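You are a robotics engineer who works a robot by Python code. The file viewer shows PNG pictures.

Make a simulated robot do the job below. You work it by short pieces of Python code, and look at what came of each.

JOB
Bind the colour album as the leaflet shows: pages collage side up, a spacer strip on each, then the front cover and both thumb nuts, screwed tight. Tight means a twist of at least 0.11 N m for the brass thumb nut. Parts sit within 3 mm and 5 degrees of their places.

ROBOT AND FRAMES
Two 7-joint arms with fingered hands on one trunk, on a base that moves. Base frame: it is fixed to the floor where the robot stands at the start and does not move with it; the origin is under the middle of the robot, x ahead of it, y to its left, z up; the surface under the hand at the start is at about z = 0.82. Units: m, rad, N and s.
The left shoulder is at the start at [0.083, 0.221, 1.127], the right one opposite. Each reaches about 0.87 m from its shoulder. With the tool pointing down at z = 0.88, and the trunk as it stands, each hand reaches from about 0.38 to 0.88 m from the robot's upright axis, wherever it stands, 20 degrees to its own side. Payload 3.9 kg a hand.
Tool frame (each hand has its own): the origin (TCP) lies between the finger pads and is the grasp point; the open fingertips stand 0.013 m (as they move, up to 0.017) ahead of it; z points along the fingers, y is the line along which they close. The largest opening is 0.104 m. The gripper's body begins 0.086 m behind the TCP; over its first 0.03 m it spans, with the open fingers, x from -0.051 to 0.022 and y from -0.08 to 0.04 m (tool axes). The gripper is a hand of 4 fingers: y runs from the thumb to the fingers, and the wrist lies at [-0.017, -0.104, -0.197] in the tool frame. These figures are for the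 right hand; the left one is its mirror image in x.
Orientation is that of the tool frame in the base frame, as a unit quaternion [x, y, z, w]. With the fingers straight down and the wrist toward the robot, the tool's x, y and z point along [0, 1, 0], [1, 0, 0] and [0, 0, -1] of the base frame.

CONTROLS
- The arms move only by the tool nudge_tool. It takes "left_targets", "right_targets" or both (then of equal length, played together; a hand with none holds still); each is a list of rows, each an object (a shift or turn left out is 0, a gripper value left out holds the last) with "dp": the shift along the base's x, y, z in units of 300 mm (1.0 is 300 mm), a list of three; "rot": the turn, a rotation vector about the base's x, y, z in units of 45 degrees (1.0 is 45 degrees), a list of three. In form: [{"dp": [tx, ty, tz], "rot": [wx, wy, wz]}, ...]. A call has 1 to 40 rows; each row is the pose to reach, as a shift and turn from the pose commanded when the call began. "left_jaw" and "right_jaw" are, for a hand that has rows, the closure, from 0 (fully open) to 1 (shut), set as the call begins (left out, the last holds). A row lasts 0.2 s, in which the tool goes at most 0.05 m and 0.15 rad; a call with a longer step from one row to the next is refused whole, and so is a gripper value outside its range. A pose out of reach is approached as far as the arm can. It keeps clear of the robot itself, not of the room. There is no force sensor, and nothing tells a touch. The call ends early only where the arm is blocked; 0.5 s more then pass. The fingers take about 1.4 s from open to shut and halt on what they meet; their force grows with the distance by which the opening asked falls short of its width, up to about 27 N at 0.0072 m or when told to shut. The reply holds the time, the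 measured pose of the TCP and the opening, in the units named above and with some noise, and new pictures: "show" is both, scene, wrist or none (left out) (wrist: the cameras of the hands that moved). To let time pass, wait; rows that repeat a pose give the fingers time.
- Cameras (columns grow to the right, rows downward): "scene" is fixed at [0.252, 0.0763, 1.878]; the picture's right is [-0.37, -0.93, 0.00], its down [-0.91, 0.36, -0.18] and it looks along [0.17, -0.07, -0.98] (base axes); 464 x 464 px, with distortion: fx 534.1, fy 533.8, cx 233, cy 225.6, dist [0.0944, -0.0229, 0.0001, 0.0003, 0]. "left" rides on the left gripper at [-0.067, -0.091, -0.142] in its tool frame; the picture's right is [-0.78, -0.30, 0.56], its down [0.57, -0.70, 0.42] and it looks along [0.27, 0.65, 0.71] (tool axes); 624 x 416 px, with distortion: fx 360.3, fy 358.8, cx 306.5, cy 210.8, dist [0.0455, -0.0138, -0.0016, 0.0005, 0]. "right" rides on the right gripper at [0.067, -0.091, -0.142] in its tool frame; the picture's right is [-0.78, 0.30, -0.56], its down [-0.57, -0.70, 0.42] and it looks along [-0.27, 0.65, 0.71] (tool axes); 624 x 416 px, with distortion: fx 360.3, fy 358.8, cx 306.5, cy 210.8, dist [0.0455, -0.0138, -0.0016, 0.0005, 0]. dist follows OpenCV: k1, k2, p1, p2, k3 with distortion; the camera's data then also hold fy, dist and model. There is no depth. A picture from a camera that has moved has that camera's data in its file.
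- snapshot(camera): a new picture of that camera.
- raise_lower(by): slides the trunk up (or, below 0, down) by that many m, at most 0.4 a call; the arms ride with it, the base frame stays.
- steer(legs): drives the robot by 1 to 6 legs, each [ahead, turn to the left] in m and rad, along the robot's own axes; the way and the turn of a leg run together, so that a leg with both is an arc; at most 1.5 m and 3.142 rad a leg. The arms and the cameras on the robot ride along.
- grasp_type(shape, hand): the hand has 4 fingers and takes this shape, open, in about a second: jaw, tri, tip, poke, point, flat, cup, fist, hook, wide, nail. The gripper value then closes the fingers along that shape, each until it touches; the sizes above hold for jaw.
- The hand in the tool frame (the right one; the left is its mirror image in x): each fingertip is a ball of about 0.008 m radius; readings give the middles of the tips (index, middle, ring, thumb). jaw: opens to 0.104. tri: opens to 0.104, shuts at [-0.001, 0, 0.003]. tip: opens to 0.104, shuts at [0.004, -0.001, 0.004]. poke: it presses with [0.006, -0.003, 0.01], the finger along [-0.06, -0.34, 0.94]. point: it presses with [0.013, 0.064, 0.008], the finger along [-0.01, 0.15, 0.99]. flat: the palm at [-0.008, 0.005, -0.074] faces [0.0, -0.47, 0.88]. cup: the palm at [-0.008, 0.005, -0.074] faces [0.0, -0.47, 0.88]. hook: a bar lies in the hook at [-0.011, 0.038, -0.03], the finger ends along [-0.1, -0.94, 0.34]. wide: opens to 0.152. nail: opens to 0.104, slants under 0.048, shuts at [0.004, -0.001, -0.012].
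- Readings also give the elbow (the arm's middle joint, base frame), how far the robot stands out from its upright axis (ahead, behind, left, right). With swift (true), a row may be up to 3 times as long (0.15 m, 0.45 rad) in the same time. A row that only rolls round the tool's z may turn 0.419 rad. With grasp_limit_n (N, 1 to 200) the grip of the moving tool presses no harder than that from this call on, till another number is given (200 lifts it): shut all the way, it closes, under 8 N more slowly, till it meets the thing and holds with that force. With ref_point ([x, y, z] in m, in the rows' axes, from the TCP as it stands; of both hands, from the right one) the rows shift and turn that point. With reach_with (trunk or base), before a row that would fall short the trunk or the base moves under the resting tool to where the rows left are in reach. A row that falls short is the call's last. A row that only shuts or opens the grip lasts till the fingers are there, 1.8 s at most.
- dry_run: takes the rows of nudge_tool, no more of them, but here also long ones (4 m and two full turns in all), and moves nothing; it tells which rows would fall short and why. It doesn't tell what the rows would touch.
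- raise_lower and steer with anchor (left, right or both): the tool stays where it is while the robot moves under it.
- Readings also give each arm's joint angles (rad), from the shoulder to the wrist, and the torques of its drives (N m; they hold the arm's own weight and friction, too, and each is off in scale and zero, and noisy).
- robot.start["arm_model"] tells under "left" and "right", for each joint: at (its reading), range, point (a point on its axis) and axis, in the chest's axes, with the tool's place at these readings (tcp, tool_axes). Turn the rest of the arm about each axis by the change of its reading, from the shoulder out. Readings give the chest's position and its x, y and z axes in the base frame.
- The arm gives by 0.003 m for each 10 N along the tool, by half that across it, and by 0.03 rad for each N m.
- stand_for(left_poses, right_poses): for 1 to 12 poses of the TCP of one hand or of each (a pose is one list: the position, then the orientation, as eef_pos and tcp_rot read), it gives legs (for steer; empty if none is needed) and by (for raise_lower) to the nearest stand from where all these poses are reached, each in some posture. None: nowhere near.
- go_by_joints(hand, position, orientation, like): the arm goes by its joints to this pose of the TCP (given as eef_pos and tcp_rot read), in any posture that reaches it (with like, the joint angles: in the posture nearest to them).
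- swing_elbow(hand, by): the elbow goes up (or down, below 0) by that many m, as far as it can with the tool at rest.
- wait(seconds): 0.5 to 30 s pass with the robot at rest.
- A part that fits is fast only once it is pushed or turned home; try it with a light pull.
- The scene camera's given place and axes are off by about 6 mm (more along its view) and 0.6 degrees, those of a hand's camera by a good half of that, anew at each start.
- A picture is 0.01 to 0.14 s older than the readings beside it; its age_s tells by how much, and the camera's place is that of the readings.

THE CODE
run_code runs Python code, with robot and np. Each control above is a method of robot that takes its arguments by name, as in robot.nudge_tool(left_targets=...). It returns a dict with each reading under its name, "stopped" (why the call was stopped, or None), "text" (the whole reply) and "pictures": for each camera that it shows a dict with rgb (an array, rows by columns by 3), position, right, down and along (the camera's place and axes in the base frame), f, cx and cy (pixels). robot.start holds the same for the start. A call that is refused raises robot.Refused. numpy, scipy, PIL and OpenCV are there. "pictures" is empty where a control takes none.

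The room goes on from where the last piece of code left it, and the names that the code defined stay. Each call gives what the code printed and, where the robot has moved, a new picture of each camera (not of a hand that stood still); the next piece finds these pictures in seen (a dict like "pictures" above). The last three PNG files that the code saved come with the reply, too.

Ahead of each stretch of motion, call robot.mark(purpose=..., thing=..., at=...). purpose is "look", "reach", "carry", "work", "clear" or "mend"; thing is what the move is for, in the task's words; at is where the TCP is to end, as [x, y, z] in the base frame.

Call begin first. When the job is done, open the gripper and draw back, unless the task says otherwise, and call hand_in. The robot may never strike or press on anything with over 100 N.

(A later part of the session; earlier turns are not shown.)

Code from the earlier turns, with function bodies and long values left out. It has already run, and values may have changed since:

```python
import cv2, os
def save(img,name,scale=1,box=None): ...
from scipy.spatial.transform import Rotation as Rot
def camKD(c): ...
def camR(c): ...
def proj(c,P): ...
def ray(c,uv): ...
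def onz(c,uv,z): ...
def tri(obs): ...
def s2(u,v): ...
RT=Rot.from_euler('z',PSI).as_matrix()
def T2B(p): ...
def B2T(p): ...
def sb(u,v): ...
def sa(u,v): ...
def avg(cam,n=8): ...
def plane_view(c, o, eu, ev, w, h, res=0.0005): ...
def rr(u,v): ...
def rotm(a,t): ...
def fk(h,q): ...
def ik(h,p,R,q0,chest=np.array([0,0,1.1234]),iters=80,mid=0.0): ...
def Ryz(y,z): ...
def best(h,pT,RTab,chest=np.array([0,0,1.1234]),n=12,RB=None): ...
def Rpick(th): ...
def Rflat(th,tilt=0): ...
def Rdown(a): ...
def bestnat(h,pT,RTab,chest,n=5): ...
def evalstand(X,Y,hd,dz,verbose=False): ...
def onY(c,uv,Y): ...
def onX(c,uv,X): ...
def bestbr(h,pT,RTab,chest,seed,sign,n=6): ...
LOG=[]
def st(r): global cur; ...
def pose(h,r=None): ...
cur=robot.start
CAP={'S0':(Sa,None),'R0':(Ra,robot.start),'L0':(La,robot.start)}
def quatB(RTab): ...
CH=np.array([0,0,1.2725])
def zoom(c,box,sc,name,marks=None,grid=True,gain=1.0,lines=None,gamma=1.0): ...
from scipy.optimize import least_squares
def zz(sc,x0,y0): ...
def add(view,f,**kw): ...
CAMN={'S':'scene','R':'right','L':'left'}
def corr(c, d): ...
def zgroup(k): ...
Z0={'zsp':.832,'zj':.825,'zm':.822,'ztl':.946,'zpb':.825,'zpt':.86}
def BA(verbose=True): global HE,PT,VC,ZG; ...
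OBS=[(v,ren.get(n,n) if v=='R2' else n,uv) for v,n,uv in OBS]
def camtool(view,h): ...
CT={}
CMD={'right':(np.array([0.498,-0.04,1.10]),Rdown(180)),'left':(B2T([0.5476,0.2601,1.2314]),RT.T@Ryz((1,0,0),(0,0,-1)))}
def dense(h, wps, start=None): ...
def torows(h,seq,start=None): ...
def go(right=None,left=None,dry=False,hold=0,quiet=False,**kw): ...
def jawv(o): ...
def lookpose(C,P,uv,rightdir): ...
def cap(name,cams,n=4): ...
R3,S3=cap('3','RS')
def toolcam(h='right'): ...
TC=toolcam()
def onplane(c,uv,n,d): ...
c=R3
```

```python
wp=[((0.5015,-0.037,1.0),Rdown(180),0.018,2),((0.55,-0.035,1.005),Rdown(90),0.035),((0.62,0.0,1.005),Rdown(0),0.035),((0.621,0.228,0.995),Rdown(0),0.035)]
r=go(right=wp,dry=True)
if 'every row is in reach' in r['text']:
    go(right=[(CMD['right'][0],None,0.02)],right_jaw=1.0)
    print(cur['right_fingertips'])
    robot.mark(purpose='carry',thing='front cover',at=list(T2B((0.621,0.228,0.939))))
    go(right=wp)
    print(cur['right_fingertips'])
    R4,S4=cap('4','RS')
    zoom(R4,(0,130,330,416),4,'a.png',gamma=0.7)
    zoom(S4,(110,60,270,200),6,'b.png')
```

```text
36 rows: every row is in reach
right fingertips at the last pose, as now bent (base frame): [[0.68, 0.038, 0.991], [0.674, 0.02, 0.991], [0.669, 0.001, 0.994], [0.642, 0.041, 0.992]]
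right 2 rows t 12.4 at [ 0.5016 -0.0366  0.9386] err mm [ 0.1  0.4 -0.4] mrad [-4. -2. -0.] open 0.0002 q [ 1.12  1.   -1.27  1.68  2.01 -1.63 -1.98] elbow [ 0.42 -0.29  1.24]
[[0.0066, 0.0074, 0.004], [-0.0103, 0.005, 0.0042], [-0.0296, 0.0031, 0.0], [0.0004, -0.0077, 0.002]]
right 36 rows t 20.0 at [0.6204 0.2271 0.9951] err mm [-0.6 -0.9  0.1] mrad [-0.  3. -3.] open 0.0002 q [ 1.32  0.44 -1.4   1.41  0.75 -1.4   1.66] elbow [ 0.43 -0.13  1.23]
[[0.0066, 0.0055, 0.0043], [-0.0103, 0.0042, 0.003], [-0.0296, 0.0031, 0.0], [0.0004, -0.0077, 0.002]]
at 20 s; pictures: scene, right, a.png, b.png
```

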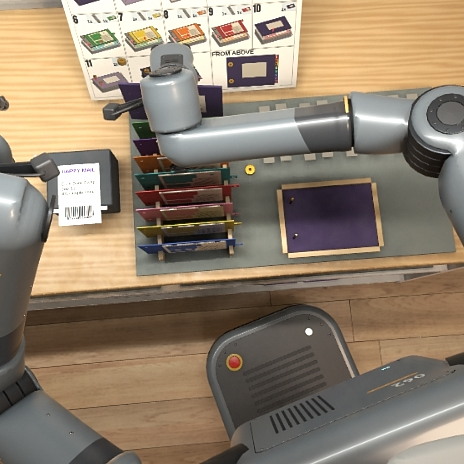

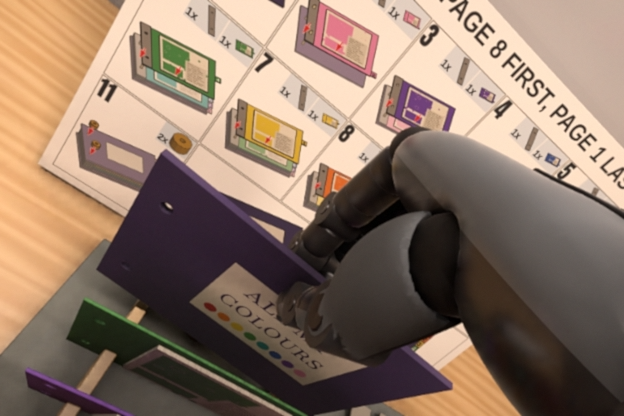

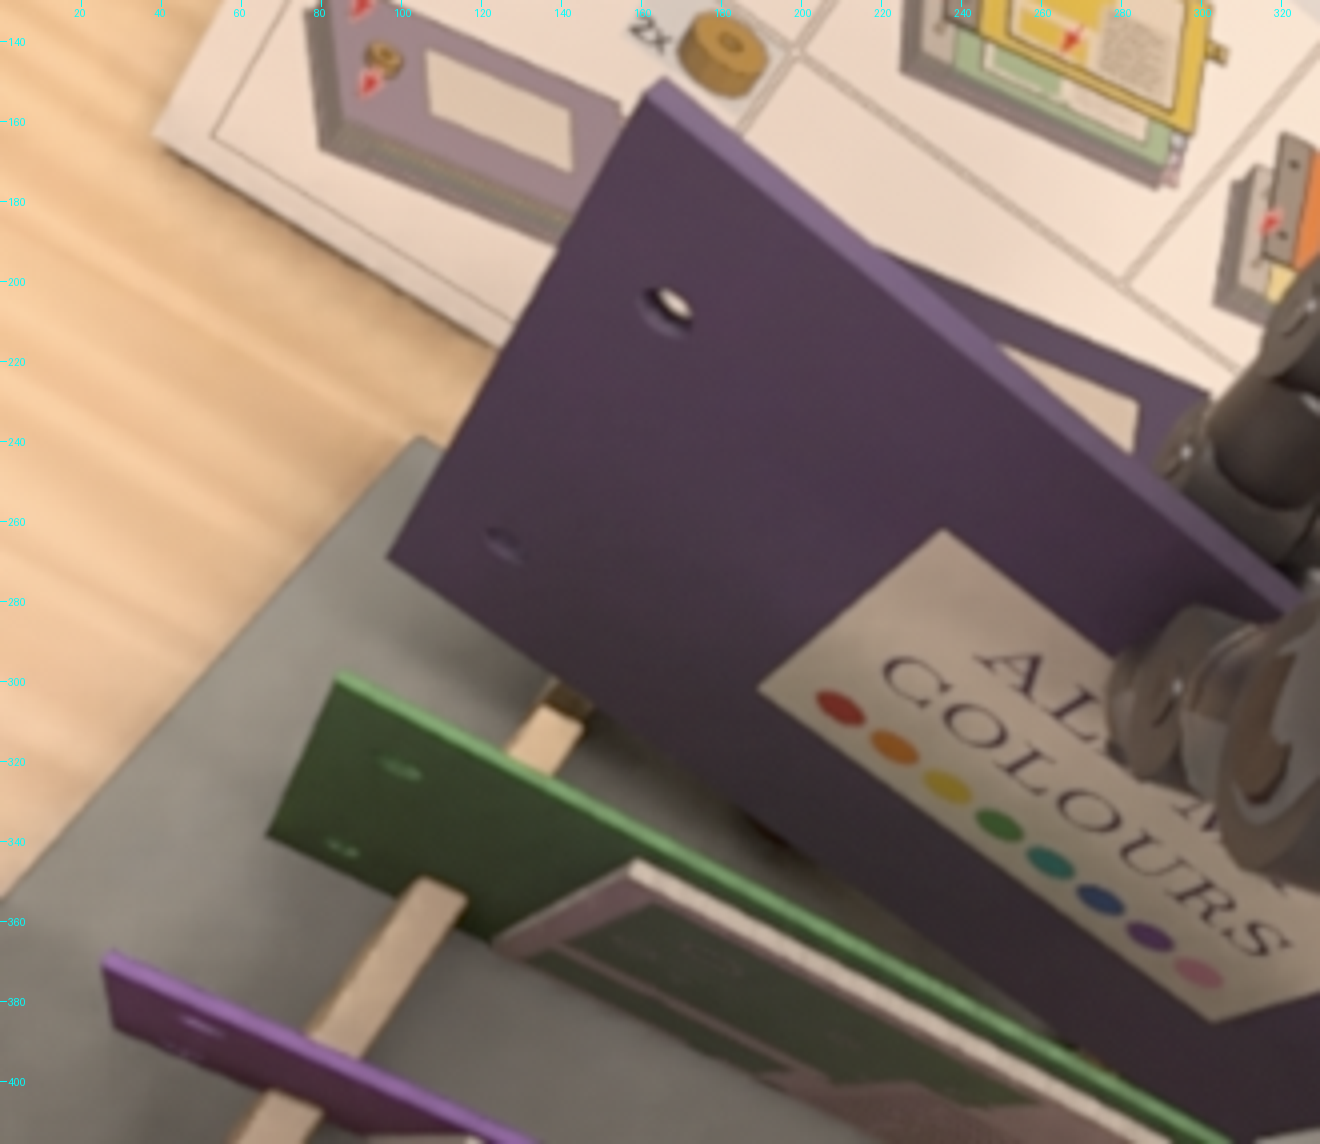

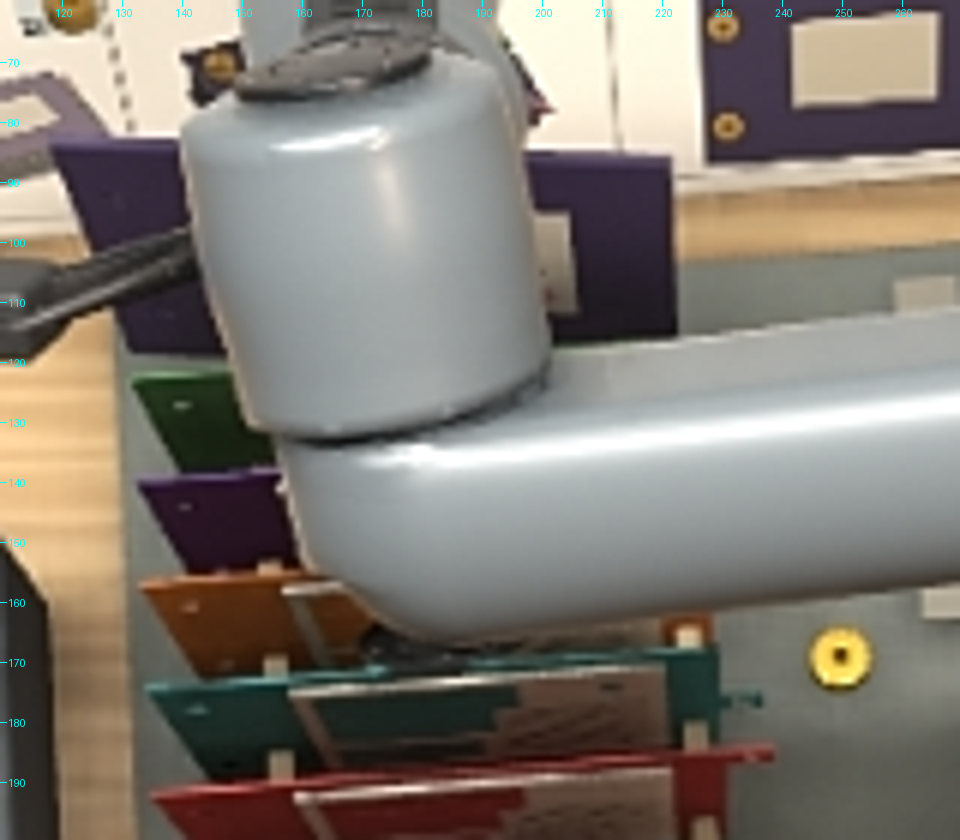

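```python
add('R3',zz(4,0,100),jBR=(809,46),jRn=(770,18),jRf=(385,410),jTR=(444,438),jFr=(403,481),h5n=(279,974),h4n=(589,1148),h3n=(813,1226),c6nl=(164,685))
add('R4',zz(4,0,130),lBL=(151,131),mTL=(420,435),tl0=(338,676),tl1=(105,955),lE=(723,54))
BA()
print({k:PT[k] for k in ('pNt','pFt','tl0','tl1','h1n','h8n')})
c=VC['R4'];f=zz(4,0,130)
print('green BL',onX(c,f(265,835),PT['tl0'][0]-0.001),B2T(onz(c,f(265,835),ZG['zm'])[0]))
for z in (0.84,0.845,0.85):
    print(z,'left rail',[B2T(onz(c,f(*p),z)[0]) for p in [(540,703),(585,728),(424,876),(467,899)]])
    print(z,'right rail R0',[B2T(onz(VC['R0'],rr(*p),z)[0]) for p in [(80,85),(101,110),(52,95),(72,118),(160,83)]])
    print(z,'scene',[B2T(onz(VC['S0'],sa(*p),z)[0]) for p in [(571,50),(165,78)]])
print('block foot R0',B2T(onz(VC['R0'],rr(106,168),ZG['zm'])[0]),'top',onY(VC['R0'],rr(101,110),B2T(onz(VC['R0'],rr(106,168),ZG['zm'])[0])[1]))
def fitpose(obs,p0,R0,prior=None):
    # obs: list of (cam, point in object frame, uv, sigma)
    def res(x):
        R=Rot.from_rotvec(x[3:]).as_matrix()@R0;p=p0+x[:3]
        return np.concatenate([(proj(c,T2B(p+R@np.array(P)))[0]-uv)/s for c,P,uv,s in obs])
    s=least_squares(res,np.zeros(6),x_scale=[.001]*3+[.01]*3,loss='soft_l1')
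    return p0+s.x[:3],Rot.from_rotvec(s.x[3:]).as_matrix()@R0,res(s.x).reshape(-1,2)
# part frame: as it lies in the album: x away, y left, z up; origin midway between the holes on the top face
RUP=np.array([[0,0,-1.],[0,1,0],[1,0,0]])  # standing in the rack, face toward the robot
f3=zz(4,150,120)
lab=[onX(VC['R3'],f3(*p),0.5035) for p in [(345,567),(180,696)]]; print('label',lab, onX(VC['R3'],(161.5,213.3),0.5035),onX(VC['R3'],(130,262.3),0.5035),onX(VC['R3'],(149,165),0.5035),onX(VC['R3'],(102,264),0.5035))
S4c=corr(CAP['S4'][0],HE['S']); g=zz(6,110,60)
obs=[(c,(.063,.014,0),f(645,94),.5),(c,(-.063,.014,0),f(386,557),.5),(c,(.035,0,0),f(667,311),.5),(c,(-.035,0,0),f(503,546),.7),(c,(.063,-.162,0),(451.5,389.5),1),
 (S4c,(.063,.014,0),g(53,150),.5),(S4c,(-.063,.014,0),g(130,354),.5),(S4c,(.063,-.162,0),g(671,162),.5)]
pc,Rc_,e=fitpose(obs,np.array([0.62,0.30,0.943]),RUP); print(pc,Rot.from_matrix(Rc_@RUP.T).as_rotvec()*57.3,e)
for P_ in [(-.063,.014,0),(-.063,-.162,0),(.063,.014,0),(.063,-.162,0)]: print(pc+Rc_@P_)
```

```text
S [-0.0045  0.0006  0.0127 -0.0086  0.0004 -0.0044]
R [ 0.0032 -0.0023  0.0047 -0.0013 -0.0093 -0.0005]
L [ 0.0005  0.0039 -0.0033  0.0027 -0.0042  0.0072]
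{'zsp': 0.8352, 'zj': 0.8304, 'zm': 0.8223, 'ztl': 0.9458, 'zpb': 0.8283, 'zpt': 0.8674}
L0 rms 0.33 worst lBL 0.8 [-0.0001 -0.0002  0.0001  0.     -0.0003  0.0005]
L1 rms 0.42 worst mTL 0.9 [ 0.0001  0.0004 -0.0003  0.0004 -0.0002  0.0002]
R0 rms 0.14 worst lBR 0.3 [ 0.0001 -0.0001  0.0003  0.0005  0.0001  0.0004]
R1 rms 0.21 worst lD 0.4 [-0.     -0.     -0.0004  0.0002 -0.0006  0.0004]
R2 rms 0.28 worst jBR 0.6 [ 0.0001  0.0003 -0.0001 -0.0003 -0.0001 -0.0004]
R3 rms 0.14 worst jRf 0.2 [-0.0001 -0.0002  0.0001 -0.0002  0.      0.0007]
R4 rms 0.24 worst lE 0.3 [ 0.0001 -0.      0.0002 -0.0003 -0.0002 -0.0012]
S0 rms 0.24 worst lE 0.5 [-0.  0.  0. -0.  0. -0.]
{'pNt': array([0.3706, 0.0195, 0.8674]), 'pFt': array([0.4405, 0.0198, 0.8675]), 'tl0': array([0.5834, 0.3056, 0.9458]), 'tl1': array([0.5519, 0.3057, 0.9458]), 'h1n': array([0.5491, 0.0554, 0.8352]), 'h8n': array([ 0.5504, -0.2427,  0.8352])}
green BL [0.5824 0.3054 0.8459] [0.5862 0.3064 0.8223]
0.84 left rail [array([0.6212, 0.282 , 0.84  ]), array([0.6211, 0.2727, 0.84  ]), array([0.5881, 0.2812, 0.84  ]), array([0.5878, 0.2731, 0.84  ])]
0.84 right rail R0 [array([0.6278, 0.1572, 0.84  ]), array([0.6273, 0.1492, 0.84  ]), array([0.6215, 0.1574, 0.84  ]), array([0.6212, 0.15  , 0.84  ]), array([0.642, 0.15 , 0.84 ])]
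0.84 scene [array([0.6441, 0.1449, 0.84  ]), array([0.644 , 0.2814, 0.84  ])]
0.845 left rail [array([0.6198, 0.2822, 0.845 ]), array([0.6197, 0.2731, 0.845 ]), array([0.5872, 0.2814, 0.845 ]), array([0.587 , 0.2734, 0.845 ])]
0.845 right rail R0 [array([0.6262, 0.1547, 0.845 ]), array([0.6257, 0.1469, 0.845 ]), array([0.62  , 0.1549, 0.845 ]), array([0.6197, 0.1477, 0.845 ]), array([0.6403, 0.1477, 0.845 ])]
0.845 scene [array([0.642 , 0.1449, 0.845 ]), array([0.6419, 0.2807, 0.845 ])]
0.85 left rail [array([0.6184, 0.2824, 0.85  ]), array([0.6183, 0.2734, 0.85  ]), array([0.5863, 0.2816, 0.85  ]), array([0.5861, 0.2738, 0.85  ])]
0.85 right rail R0 [array([0.6246, 0.1523, 0.85  ]), array([0.6242, 0.1445, 0.85  ]), array([0.6185, 0.1525, 0.85  ]), array([0.6182, 0.1454, 0.85  ]), array([0.6385, 0.1453, 0.85  ])]
0.85 scene [array([0.64 , 0.145, 0.85 ]), array([0.6399, 0.2801, 0.85  ])]
block foot R0 [0.624  0.1426 0.8223] top [0.6229 0.1426 0.8541]
label [array([ 0.5035, -0.0697,  0.9244]), array([ 0.5035, -0.07  ,  0.8638])] [ 0.5035 -0.1105  0.9251] [ 0.5035 -0.1108  0.8555] [ 0.5035 -0.1237  0.9521] [ 0.5035 -0.1244  0.8299]
[0.622  0.301  0.9443] [ 0.4345  5.5307 -5.8539] [[-0.4131 -0.6364]
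 [-0.713   0.1261]
 [ 0.1428  1.6647]
 [ 1.742  -0.9281]
 [ 0.0096 -0.4475]
 [-0.1604 -1.1564]
 [ 0.9109  0.0089]
 [ 1.6688  1.557 ]]
[0.6174 0.3157 0.8816]
[0.5994 0.1406 0.8812]
[0.6295 0.3141 1.007 ]
[0.6115 0.1391 1.0066]
at 20 s; pictures: none, as the robot has not moved
```

```python
def handfor(pn,Rn,pt,Rt,cmd=None):
    ph,Rh=cmd or CMD['right']; dR=Rt@Rn.T
    return pt+dR@(ph-pn),dR@Rh
pt=np.array([0.619,0.302,0.859+0.063])
ph,Rh=handfor(pc,Rc_,pt,RUP); print(ph)
go(right=[(ph,Rh,0.01)])
R5,S5=cap('5','RS')
im=zoom(R5,(0,130,330,416),4,'a.png',gamma=0.7,marks=proj(R5,T2B([pt+RUP@np.array(P_) for P_ in [(-.063,.014,0),(.063,.014,0),(.035,0,0)]]+[(0.6175,0.282,0.852),(0.6235,0.282,0.852)])))
zoom(S5,(110,60,270,200),6,'b.png')
```

```text
[0.6205 0.2294 0.9733]
right 5 rows t 21.4 at [0.62   0.2299 0.9725] err mm [-0.5  0.5 -0.8] mrad [ 1. -3. -1.] open 0.0002 q [ 1.28  0.45 -1.47  1.46  0.6  -1.32  1.68] elbow [ 0.43 -0.14  1.21]
at 21 s; pictures: scene, right, a.png, b.png
```

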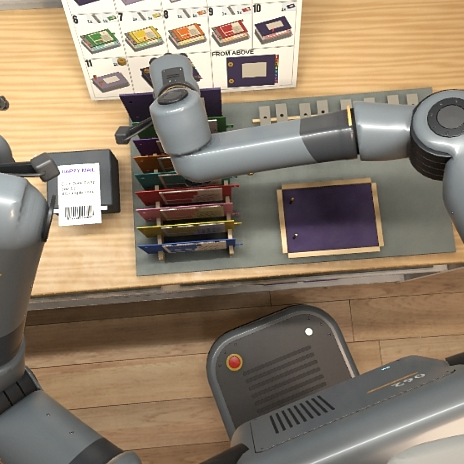

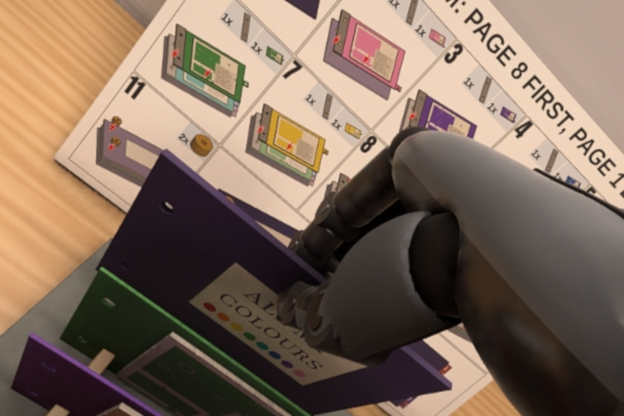

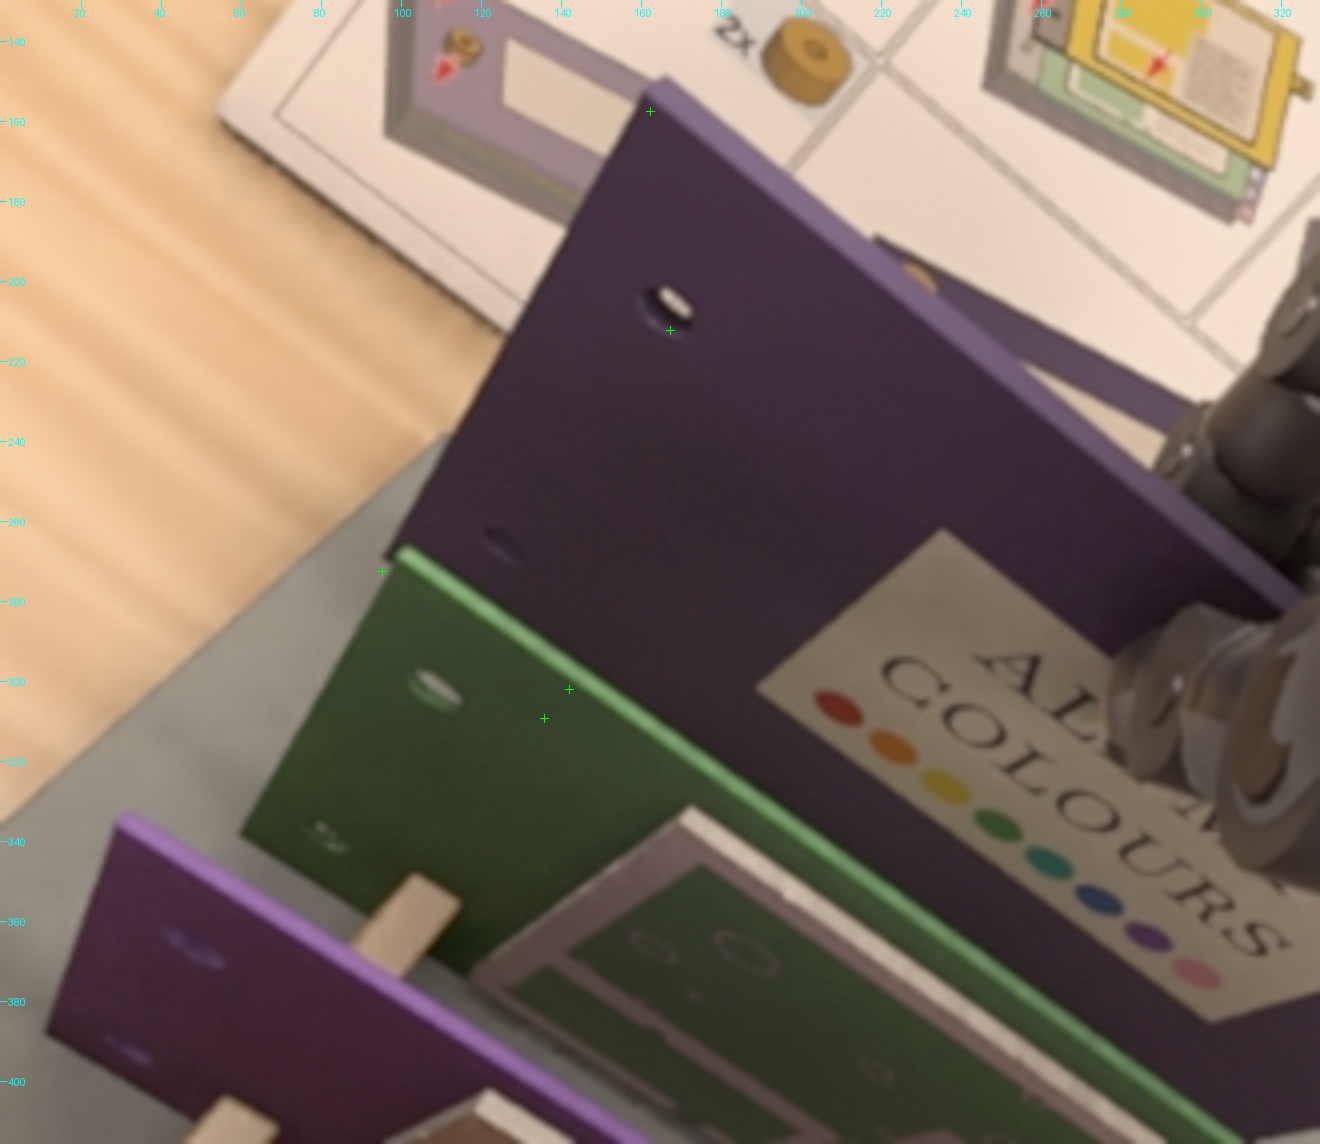

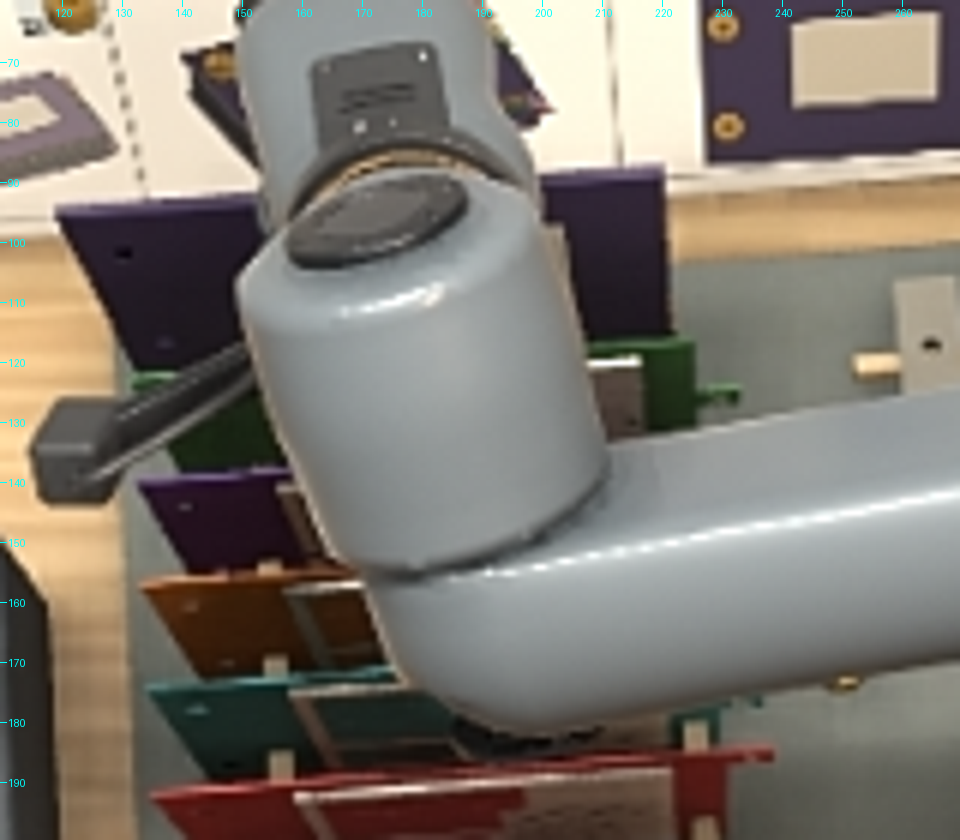

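```python
f=zz(4,0,130)
add('R5',f,lBL=(219,117),lE=(815,49),tl0=(400,554),tl1=(117,822),gBL=(240,833),uBL=(45,1030),lG1=(881,66),lG2=(274,115),lG3=(1188,324),gC=(682,820),b1=(416,872),b2=(461,902))
add('R4',f,gBL=(265,835),uBL=(113,1027),lG1=(797,52),lG2=(212,136),lG3=(1123,286),gC=(628,872),b1=(424,876),b2=(467,899))
OBS=[(v,n,f(338,680) if (v,n)==('R4','tl0') else uv) for v,n,uv in OBS]
BA()
print({k:PT[k] for k in ('pNt','pFt','tl0','tl1','gBL','uBL','b1','b2','gC')})
c=VC['R5'];S5c=corr(CAP['S5'][0],HE['S'])
obs=[(c,(.063,.014,0),f(644,93),.5),(c,(-.063,.014,0),f(383,556),.5),(c,(.035,0,0),f(666,311),.5),(c,(-.035,0,0),f(502,545),.7),(c,(.063,-.162,0),(451,389.5),1),
 (S5c,(.063,.014,0),g(56,213),.5),(S5c,(.035,0,0),g(124,253),.5),(S5c,(-.035,0,0),g(166,343),.5),(S5c,(.063,-.162,0),g(664,174),.5)]
pc,Rc_,e=fitpose(obs,np.array([0.62,0.30,0.92]),RUP); print(pc,Rot.from_matrix(Rc_@RUP.T).as_rotvec()*57.3,e.ravel())
for P_ in [(-.063,.014,0),(-.063,-.162,0),(.063,.014,0),(.063,-.162,0)]: print(pc+Rc_@P_)
z=PT['b1'][2]
print('left rail',[B2T(onz(VC['R4'],f(*p),z)[0]) for p in [(540,703),(585,728)]])
print('right rail R0',[B2T(onz(VC['R0'],rr(*p),z)[0]) for p in [(80,85),(101,110),(52,95),(72,118)]])
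```

```text
S [-0.0042  0.0019  0.0157 -0.0068  0.0002 -0.0036]
R [ 0.0033 -0.0012  0.0058 -0.001  -0.0105  0.0015]
L [ 0.0001  0.0033 -0.0044  0.0023 -0.003   0.0065]
{'zsp': 0.835, 'zj': 0.83, 'zm': 0.8227, 'ztl': 0.9465, 'zpb': 0.8279, 'zpt': 0.867}
L0 rms 0.42 worst lE 1.1 [-0.0001 -0.0002  0.0001 -0.0001 -0.0002  0.0003]
L1 rms 0.39 worst mTL 0.9 [ 0.0001  0.0004 -0.0002  0.0005 -0.0003  0.0003]
R0 rms 0.13 worst lBR 0.3 [ 0.0001 -0.0002  0.0002  0.001   0.0001  0.0005]
R1 rms 0.21 worst lD 0.4 [ 0.     -0.     -0.0003  0.0004 -0.0004  0.0003]
R2 rms 0.28 worst jBR 0.6 [ 0.0001  0.0003 -0.     -0.0004  0.0002 -0.0007]
R3 rms 0.14 worst jRf 0.2 [-0.0001 -0.0003  0.     -0.     -0.      0.0008]
R4 rms 0.74 worst lE 1.7 [ 0.0001 -0.0002 -0.0001  0.0003  0.0014 -0.0017]
R5 rms 0.62 worst lBL 1.5 [-0.0002  0.0005  0.0004 -0.0015 -0.0038  0.0008]
S0 rms 0.24 worst tl5 0.6 [-0.  0.  0. -0.  0. -0.]
{'pNt': array([0.3712, 0.0197, 0.8669]), 'pFt': array([0.4409, 0.0199, 0.867 ]), 'tl0': array([0.5833, 0.3048, 0.9465]), 'tl1': array([0.5519, 0.3049, 0.9465]), 'gBL': array([0.5847, 0.3051, 0.8332]), 'uBL': array([0.5535, 0.305 , 0.8349]), 'b1': array([0.5839, 0.2817, 0.8655]), 'b2': array([0.5834, 0.2744, 0.8668]), 'gC': array([0.5809, 0.265 , 0.9386])}
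[0.6193 0.3031 0.9214] [ 0.1687 -0.1805  0.0269] [-0.2279 -1.3062 -0.4487  0.5142 -0.1061  0.7948  1.257  -0.7312 -0.3502 -0.1002  0.7442  0.6777  0.4663 -0.551   0.1913 -0.9163  1.2716  0.2274]
[0.6195 0.3173 0.8584]
[0.6196 0.1413 0.8579]
[0.6191 0.317  0.9844]
[0.6192 0.141  0.9839]
left rail [array([0.6141, 0.2824, 0.8655]), array([0.614 , 0.2739, 0.8655])]
right rail R0 [array([0.62  , 0.1445, 0.8655]), array([0.6195, 0.137 , 0.8655]), array([0.6141, 0.1447, 0.8655]), array([0.6138, 0.1379, 0.8655])]
at 21 s; pictures: none, as the robot has not moved
```

```python
OBS=[o for o in OBS if o[1]!='lE']
add('L0',zz(3,300,0),b3=(852,801),b4=(886,793),b5=(912,917),b6=(950,908))
add('L1',zz(3,280,0),b3=(922,928),b4=(947,921),b5=(968,1019),b6=(995,1011))
add('S0',zz(6,125,100),b3=(178,512),b4=(203,510),b5=(184,613),b6=(209,611))
Z0['zb']=0.855
_zg=zgroup
def zgroup(k,_zg=_zg):
    if k[0]=='b' and k[1].isdigit(): return 'zb'
    return _zg(k)
BA()
print({k:PT[k] for k in ('pNt','pFt','tl0','tl1','tl3','tl4','gBL','uBL','b1','b2','b3','b4','b5','b6','gC')})
z=ZG['zb']
print('left rail',[B2T(onz(VC['R4'],f(*p),z)[0]) for p in [(540,703),(585,728)]])
print('right rail R0',[B2T(onz(VC['R0'],rr(*p),z)[0]) for p in [(80,85),(101,110),(52,95),(72,118)]])
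c=VC['R5'];S5c=corr(CAP['S5'][0],HE['S'])
obs=[(c if o[0]['cx']>300 else S5c,)+o[1:] for o in obs]
pc,Rc_,e=fitpose(obs,np.array([0.62,0.30,0.92]),RUP); print(pc,Rot.from_matrix(Rc_@RUP.T).as_rotvec()*57.3,e.ravel())
for P_ in [(-.063,.014,0),(-.063,-.162,0)]: print(pc+Rc_@P_)
zoom(CAP['R1'][0],(0,210,70,280),12,'a.png',gamma=0.7)
zoom(CAP['L0'][0],(540,220,624,416),6,'b.png',gamma=0.6)
```

```text
S [-0.0031  0.0007  0.0144 -0.0079 -0.001  -0.0029]
R [ 0.0036 -0.0015  0.0053 -0.0013 -0.0098  0.0022]
L [ 0.0003  0.0031 -0.0031  0.0014 -0.0021  0.0029]
{'zsp': 0.8355, 'zj': 0.8306, 'zm': 0.8233, 'ztl': 0.9474, 'zpb': 0.8285, 'zpt': 0.8676, 'zb': 0.8648}
L0 rms 0.29 worst b4 0.4 [ 0.0002 -0.0004  0.0002  0.     -0.0003  0.0004]
L1 rms 0.43 worst mTL 0.9 [-0.0002  0.0006 -0.0003  0.0002  0.     -0.    ]
R0 rms 0.13 worst lBR 0.3 [ 0.0001 -0.0002  0.0002  0.0009 -0.      0.0005]
R1 rms 0.22 worst lD 0.4 [ 0.      0.     -0.0004  0.0002 -0.0005  0.0003]
R2 rms 0.28 worst jBR 0.6 [ 0.0001  0.0004 -0.     -0.0004  0.0001 -0.0009]
R3 rms 0.14 worst jRf 0.2 [-0.0001 -0.0003  0.0001 -0.     -0.0001  0.0007]
R4 rms 0.66 worst lBL 1.7 [-0.0001 -0.0002  0.0002  0.0002  0.0019 -0.0017]
R5 rms 0.36 worst lBL 0.8 [ 0.0001  0.0003  0.0001 -0.0013 -0.0028  0.0012]
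S0 rms 0.26 worst lBL 0.7 [-0.  0.  0. -0. -0. -0.]
{'pNt': array([0.3712, 0.0199, 0.8675]), 'pFt': array([0.441 , 0.02  , 0.8676]), 'tl0': array([0.5834, 0.3048, 0.9475]), 'tl1': array([0.552 , 0.3049, 0.9474]), 'tl3': array([0.488 , 0.305 , 0.9474]), 'tl4': array([0.4564, 0.3048, 0.9475]), 'gBL': array([0.5848, 0.3051, 0.8347]), 'uBL': array([0.5537, 0.3051, 0.8354]), 'b1': array([0.5844, 0.2817, 0.8648]), 'b2': array([0.5842, 0.2742, 0.8648]), 'b3': array([0.4874, 0.2817, 0.8648]), 'b4': array([0.4878, 0.2739, 0.8647]), 'b5': array([0.4551, 0.2818, 0.8648]), 'b6': array([0.4558, 0.2737, 0.8647]), 'gC': array([0.5809, 0.265 , 0.9397])}
left rail [array([0.6146, 0.2822, 0.8648]), array([0.6145, 0.2737, 0.8648])]
right rail R0 [array([0.6206, 0.1451, 0.8648]), array([0.6201, 0.1376, 0.8648]), array([0.6147, 0.1453, 0.8648]), array([0.6143, 0.1384, 0.8648])]
[0.6194 0.303  0.9225] [ 0.1516 -0.241  -0.053 ] [-0.1903 -1.3876 -0.4455  0.5146 -0.0703  0.719   1.2702 -0.7502 -0.3432 -0.2505  0.7107  0.9784  0.4771 -0.3233  0.3198 -0.8576  1.2053  0.5456]
[0.6196 0.3172 0.8596]
[0.6195 0.1412 0.8591]
at 21 s; pictures: a.png, b.png
```

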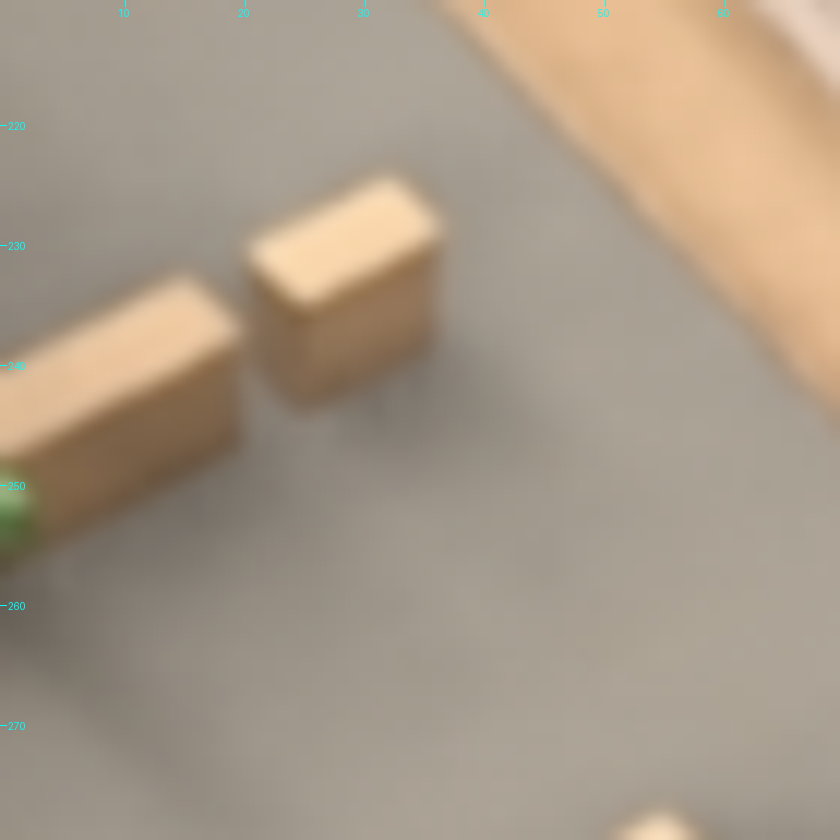

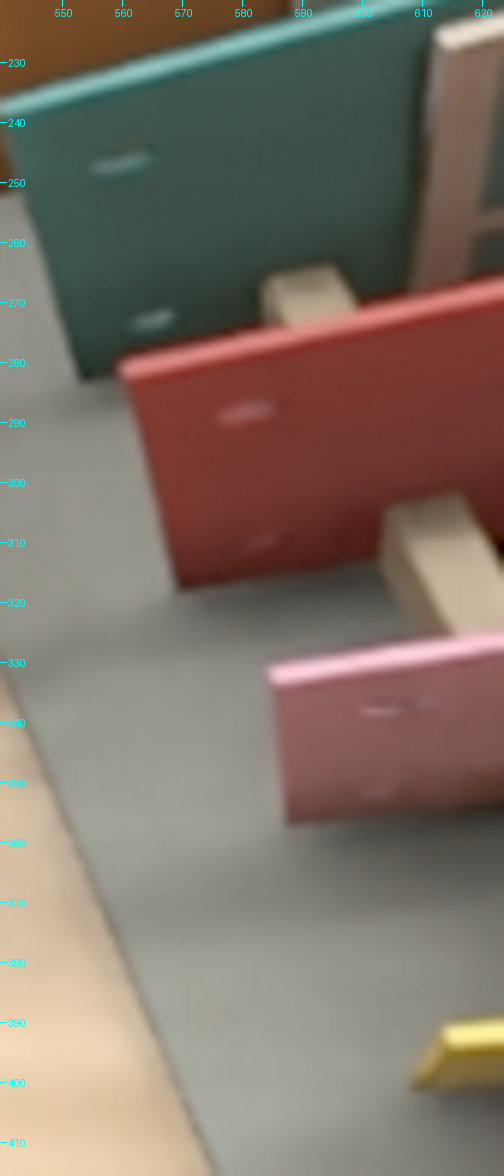

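```python
p,R=CMD['right']
go(right=[(p+[-0.0022,0,0.001],R,0.004),(p+[-0.0022,0,-0.012],R,0.005)])
print(cur['right_joint torques'],LOG[-2]['right_joint torques'])
R6,S6=cap('6','RS')
def shift(a,b,box):
    x0,y0,x1,y1=box
    A=np.asarray(a['rgb'],np.float32).mean(2);B=np.asarray(b['rgb'],np.float32).mean(2)
    T=A[y0:y1,x0:x1];M=np.array([[1,0,x0],[0,1,y0]],np.float32)
    cc,M=cv2.findTransformECC(T,B,M,cv2.MOTION_TRANSLATION,(3,50,1e-5),None,1)
    return round(cc,3),np.round(M[:,2]-[x0,y0],2)
print(shift(R5,R6,(200,275,260,330)),shift(R5,R6,(150,190,185,225)))
zoom(R6,(0,130,330,416),3,'a.png',gamma=0.7)
```

```text
right 5 rows t 22.8 at [0.6195 0.2266 0.9696] err mm [ 1.1 -2.8  8.3] mrad [  6. -11.  -7.] open 0.0002 q [ 1.27  0.45 -1.48  1.45  0.58 -1.32  1.69] elbow [ 0.43 -0.14  1.21]
[10.04, 0.92, 3.11, 0.36, 0.84, 1.31, 0.0] [16.88, 5.89, 6.59, -0.74, -2.05, -0.08, 0.02]
Traceback (most recent call last):
  File "code24", line 12, in <module>
    print(shift(R5,R6,(200,275,260,330)),shift(R5,R6,(150,190,185,225)))
                                         ~~~~~^^^^^^^^^^^^^^^^^^^^^^^^^
  File "code24", line 10, in shift
    cc,M=cv2.findTransformECC(T,B,M,cv2.MOTION_TRANSLATION,(3,50,1e-5),None,1)
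         ~~~~~~~~~~~~~~~~~~~~^^^^^^^^^^^^^^^^^^^^^^^^^^^^^^^^^^^^^^^^^^^^^^^^^
cv2.error: OpenCV(4.12.0) /io/opencv/modules/video/src/ecc.cpp:589: error: (-7:Iterations do not converge) The algorithm stopped before its convergence. The correlation is going to be minimized. Images may be uncorrelated or non-overlapped in function 'findTransformECC'
at 23 s; pictures: scene, right
```

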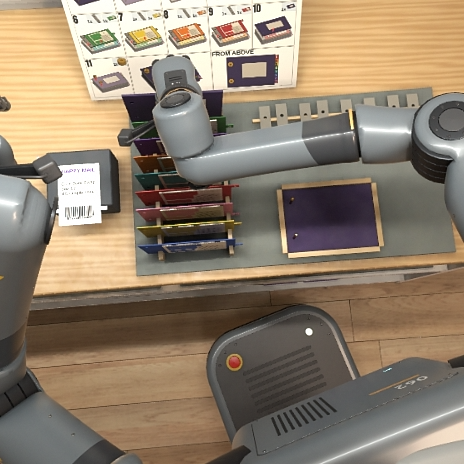

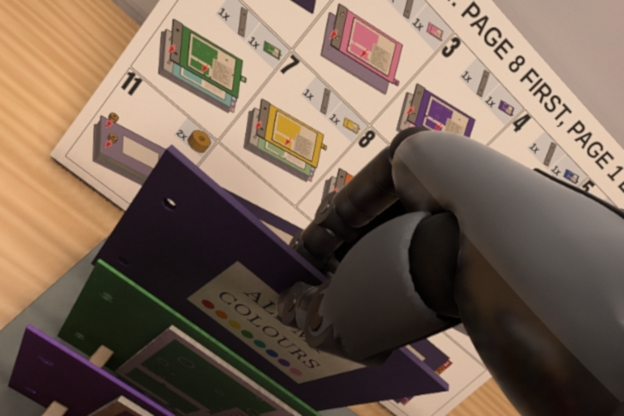

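```python
robot.mark(purpose='mend',thing='front cover',at=list(T2B((0.6205,0.2294,0.939))))
p,R=CMD['right']
go(right=[(p+[0.0,0,0.013],R,0.006)])
print(cur['right_joint torques'])
R7,S7=cap('7','RS')
zoom(R7,(0,130,330,416),4,'a.png',gamma=0.7)
zoom(S7,(110,80,240,140),9,'b.png',gamma=0.7)
zoom(R6,(0,130,330,416),4,'c.png',gamma=0.7)
```

```text
right 4 rows t 24.1 at [0.6193 0.2299 0.9737] err mm [ 1.   0.5 -0.6] mrad [ 1. -3.  0.] open 0.0002 q [ 1.28  0.45 -1.46  1.46  0.59 -1.33  1.68] elbow [ 0.43 -0.14  1.21]
[16.09, 6.61, 6.76, -0.14, -2.07, 0.05, -0.01]
at 24 s; pictures: scene, right, a.png, b.png, c.png
```

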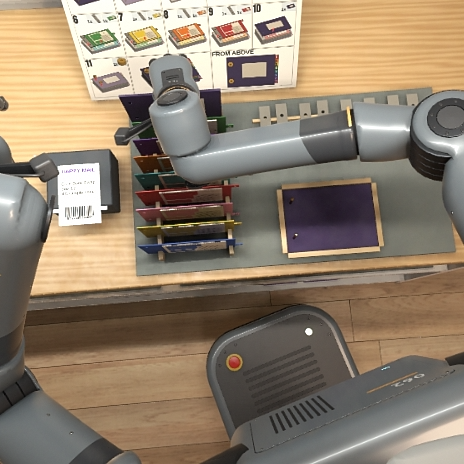

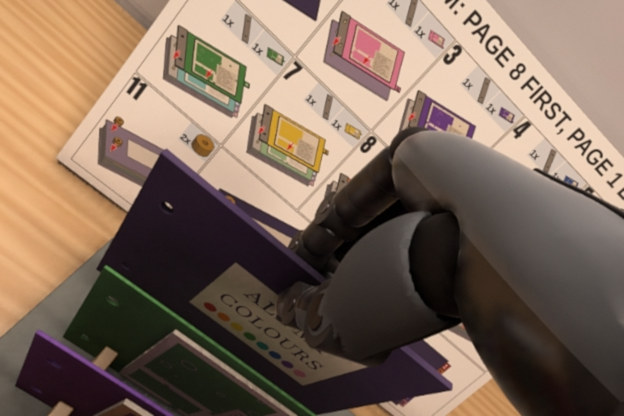

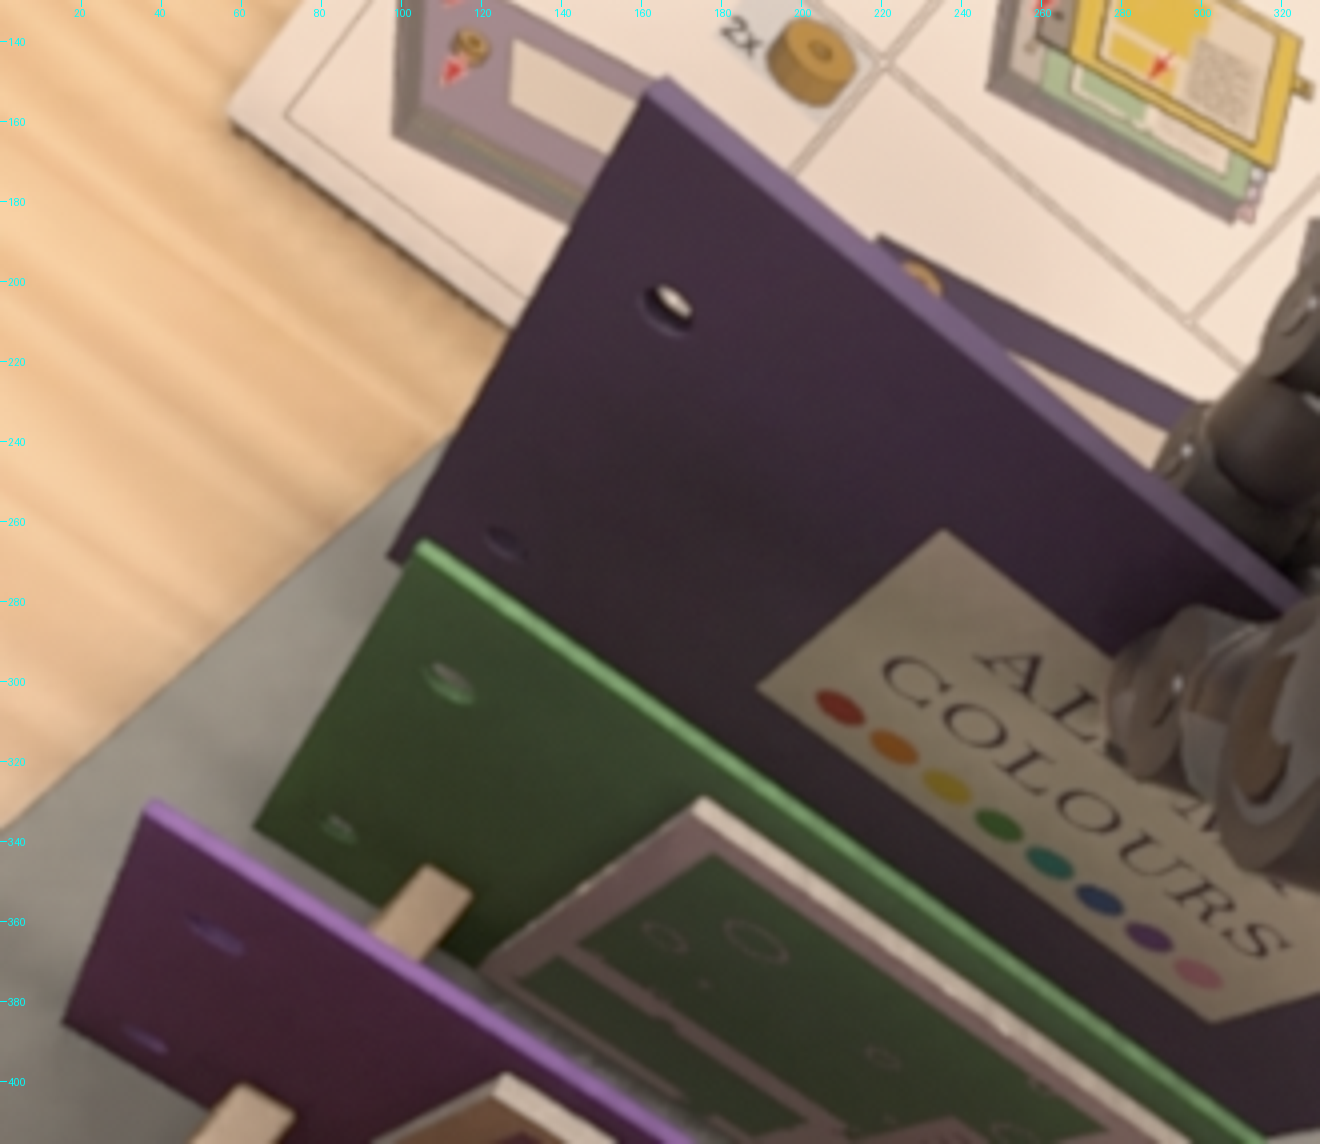

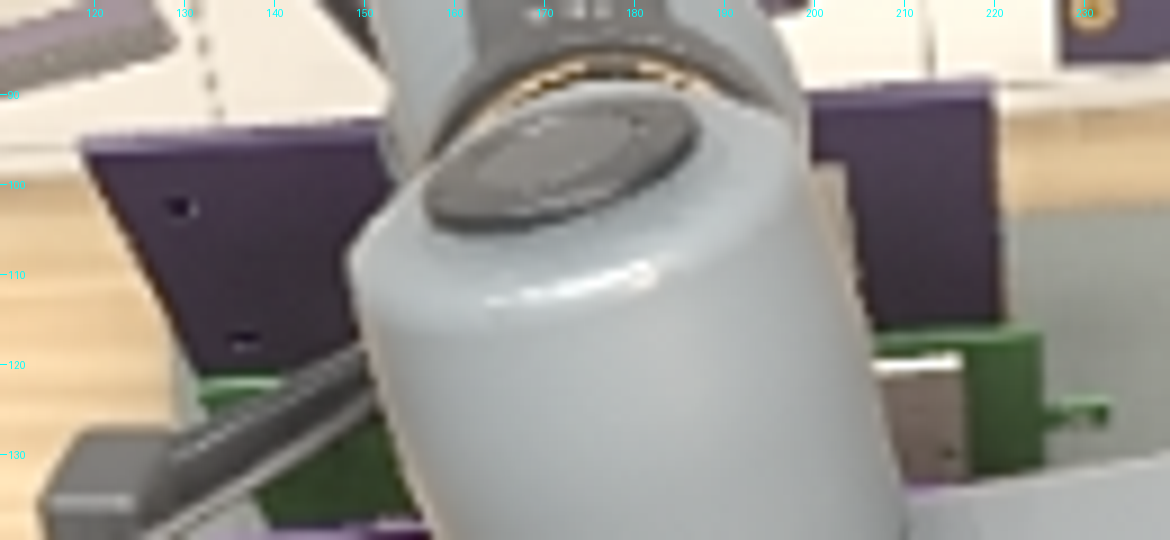

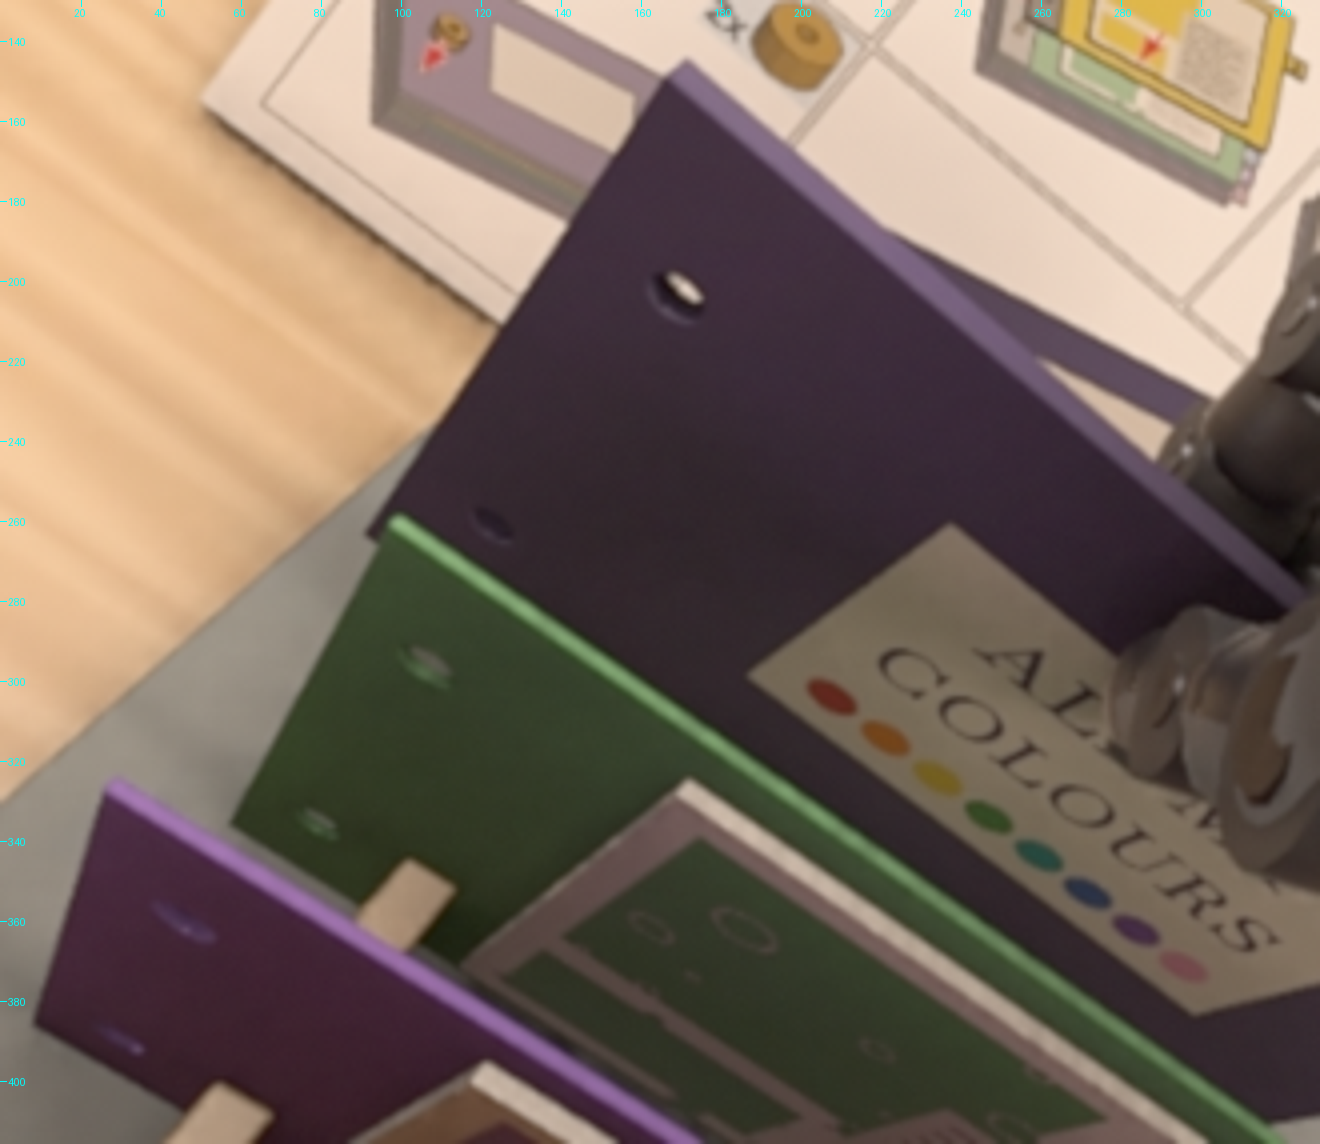

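```python
R6c=corr(CAP['R6'][0],HE['R']);R7c=corr(CAP['R7'][0],HE['R'])
for z in (0.856,0.860):
    bb=lambda c,p:B2T(onz(c,f(*p),z)[0])
    print('z',z)
    print(' R4 b',bb(VC['R4'],(424,876)),bb(VC['R4'],(467,899)),'slot near',bb(VC['R4'],(540,703)),bb(VC['R4'],(585,728)))
    print(' R6 b',bb(R6c,(409,858)),bb(R6c,(456,888)),'cover BL',bb(R6c,(365,533)))
    print(' R5 b',bb(VC['R5'],(416,872)),bb(VC['R5'],(461,902)),'cover BL',bb(VC['R5'],(383,556)))
    print(' R7 b',bb(R7c,(428,864)),bb(R7c,(473,894)),'cover BL',bb(R7c,(386,556)))
    print(' R0 right rail',[B2T(onz(VC['R0'],rr(*p),z)[0]) for p in [(80,85),(101,110),(52,95),(72,118)]])
    print(' R1 right rail',[B2T(onz(VC['R1'],zz(12,0,210)(*p),z)[0]) for p in [(243,252),(304,308),(185,271),(244,329)]])
zoom(VC['R4'],(115,285,165,330),16,'a.png',gamma=0.6)
```

```text
z 0.856
 R4 b [0.5858 0.2812 0.856 ] [0.5855 0.2735 0.856 ] slot near [0.6171 0.2819 0.856 ] [0.617  0.2731 0.856 ]
 R6 b [0.5874 0.2816 0.856 ] [0.5874 0.2737 0.856 ] cover BL [0.6221 0.3194 0.856 ]
 R5 b [0.587  0.2816 0.856 ] [0.5869 0.2738 0.856 ] cover BL [0.6214 0.3177 0.856 ]
 R7 b [0.5874 0.2816 0.856 ] [0.5873 0.2737 0.856 ] cover BL [0.6207 0.3181 0.856 ]
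 R0 right rail [array([0.6233, 0.1494, 0.856 ]), array([0.6228, 0.1417, 0.856 ]), array([0.6173, 0.1496, 0.856 ]), array([0.6169, 0.1426, 0.856 ])]
 R1 right rail [array([0.622 , 0.1498, 0.856 ]), array([0.6224, 0.1416, 0.856 ]), array([0.6171, 0.1507, 0.856 ]), array([0.6172, 0.1425, 0.856 ])]
z 0.86
 R4 b [0.5851 0.2813 0.86  ] [0.5848 0.2738 0.86  ] slot near [0.6159 0.2821 0.86  ] [0.6158 0.2734 0.86  ]
 R6 b [0.5862 0.2816 0.86  ] [0.5862 0.2738 0.86  ] cover BL [0.6203 0.3188 0.86  ]
 R5 b [0.5858 0.2817 0.86  ] [0.5857 0.274  0.86  ] cover BL [0.6197 0.3172 0.86  ]
 R7 b [0.5862 0.2816 0.86  ] [0.5862 0.2739 0.86  ] cover BL [0.6189 0.3176 0.86  ]
 R0 right rail [array([0.622 , 0.1474, 0.86  ]), array([0.6216, 0.1399, 0.86  ]), array([0.6161, 0.1476, 0.86  ]), array([0.6158, 0.1407, 0.86  ])]
 R1 right rail [array([0.6211, 0.1484, 0.86  ]), array([0.6215, 0.1402, 0.86  ]), array([0.6162, 0.1493, 0.86  ]), array([0.6164, 0.1411, 0.86  ])]
at 24 s; pictures: a.png
```

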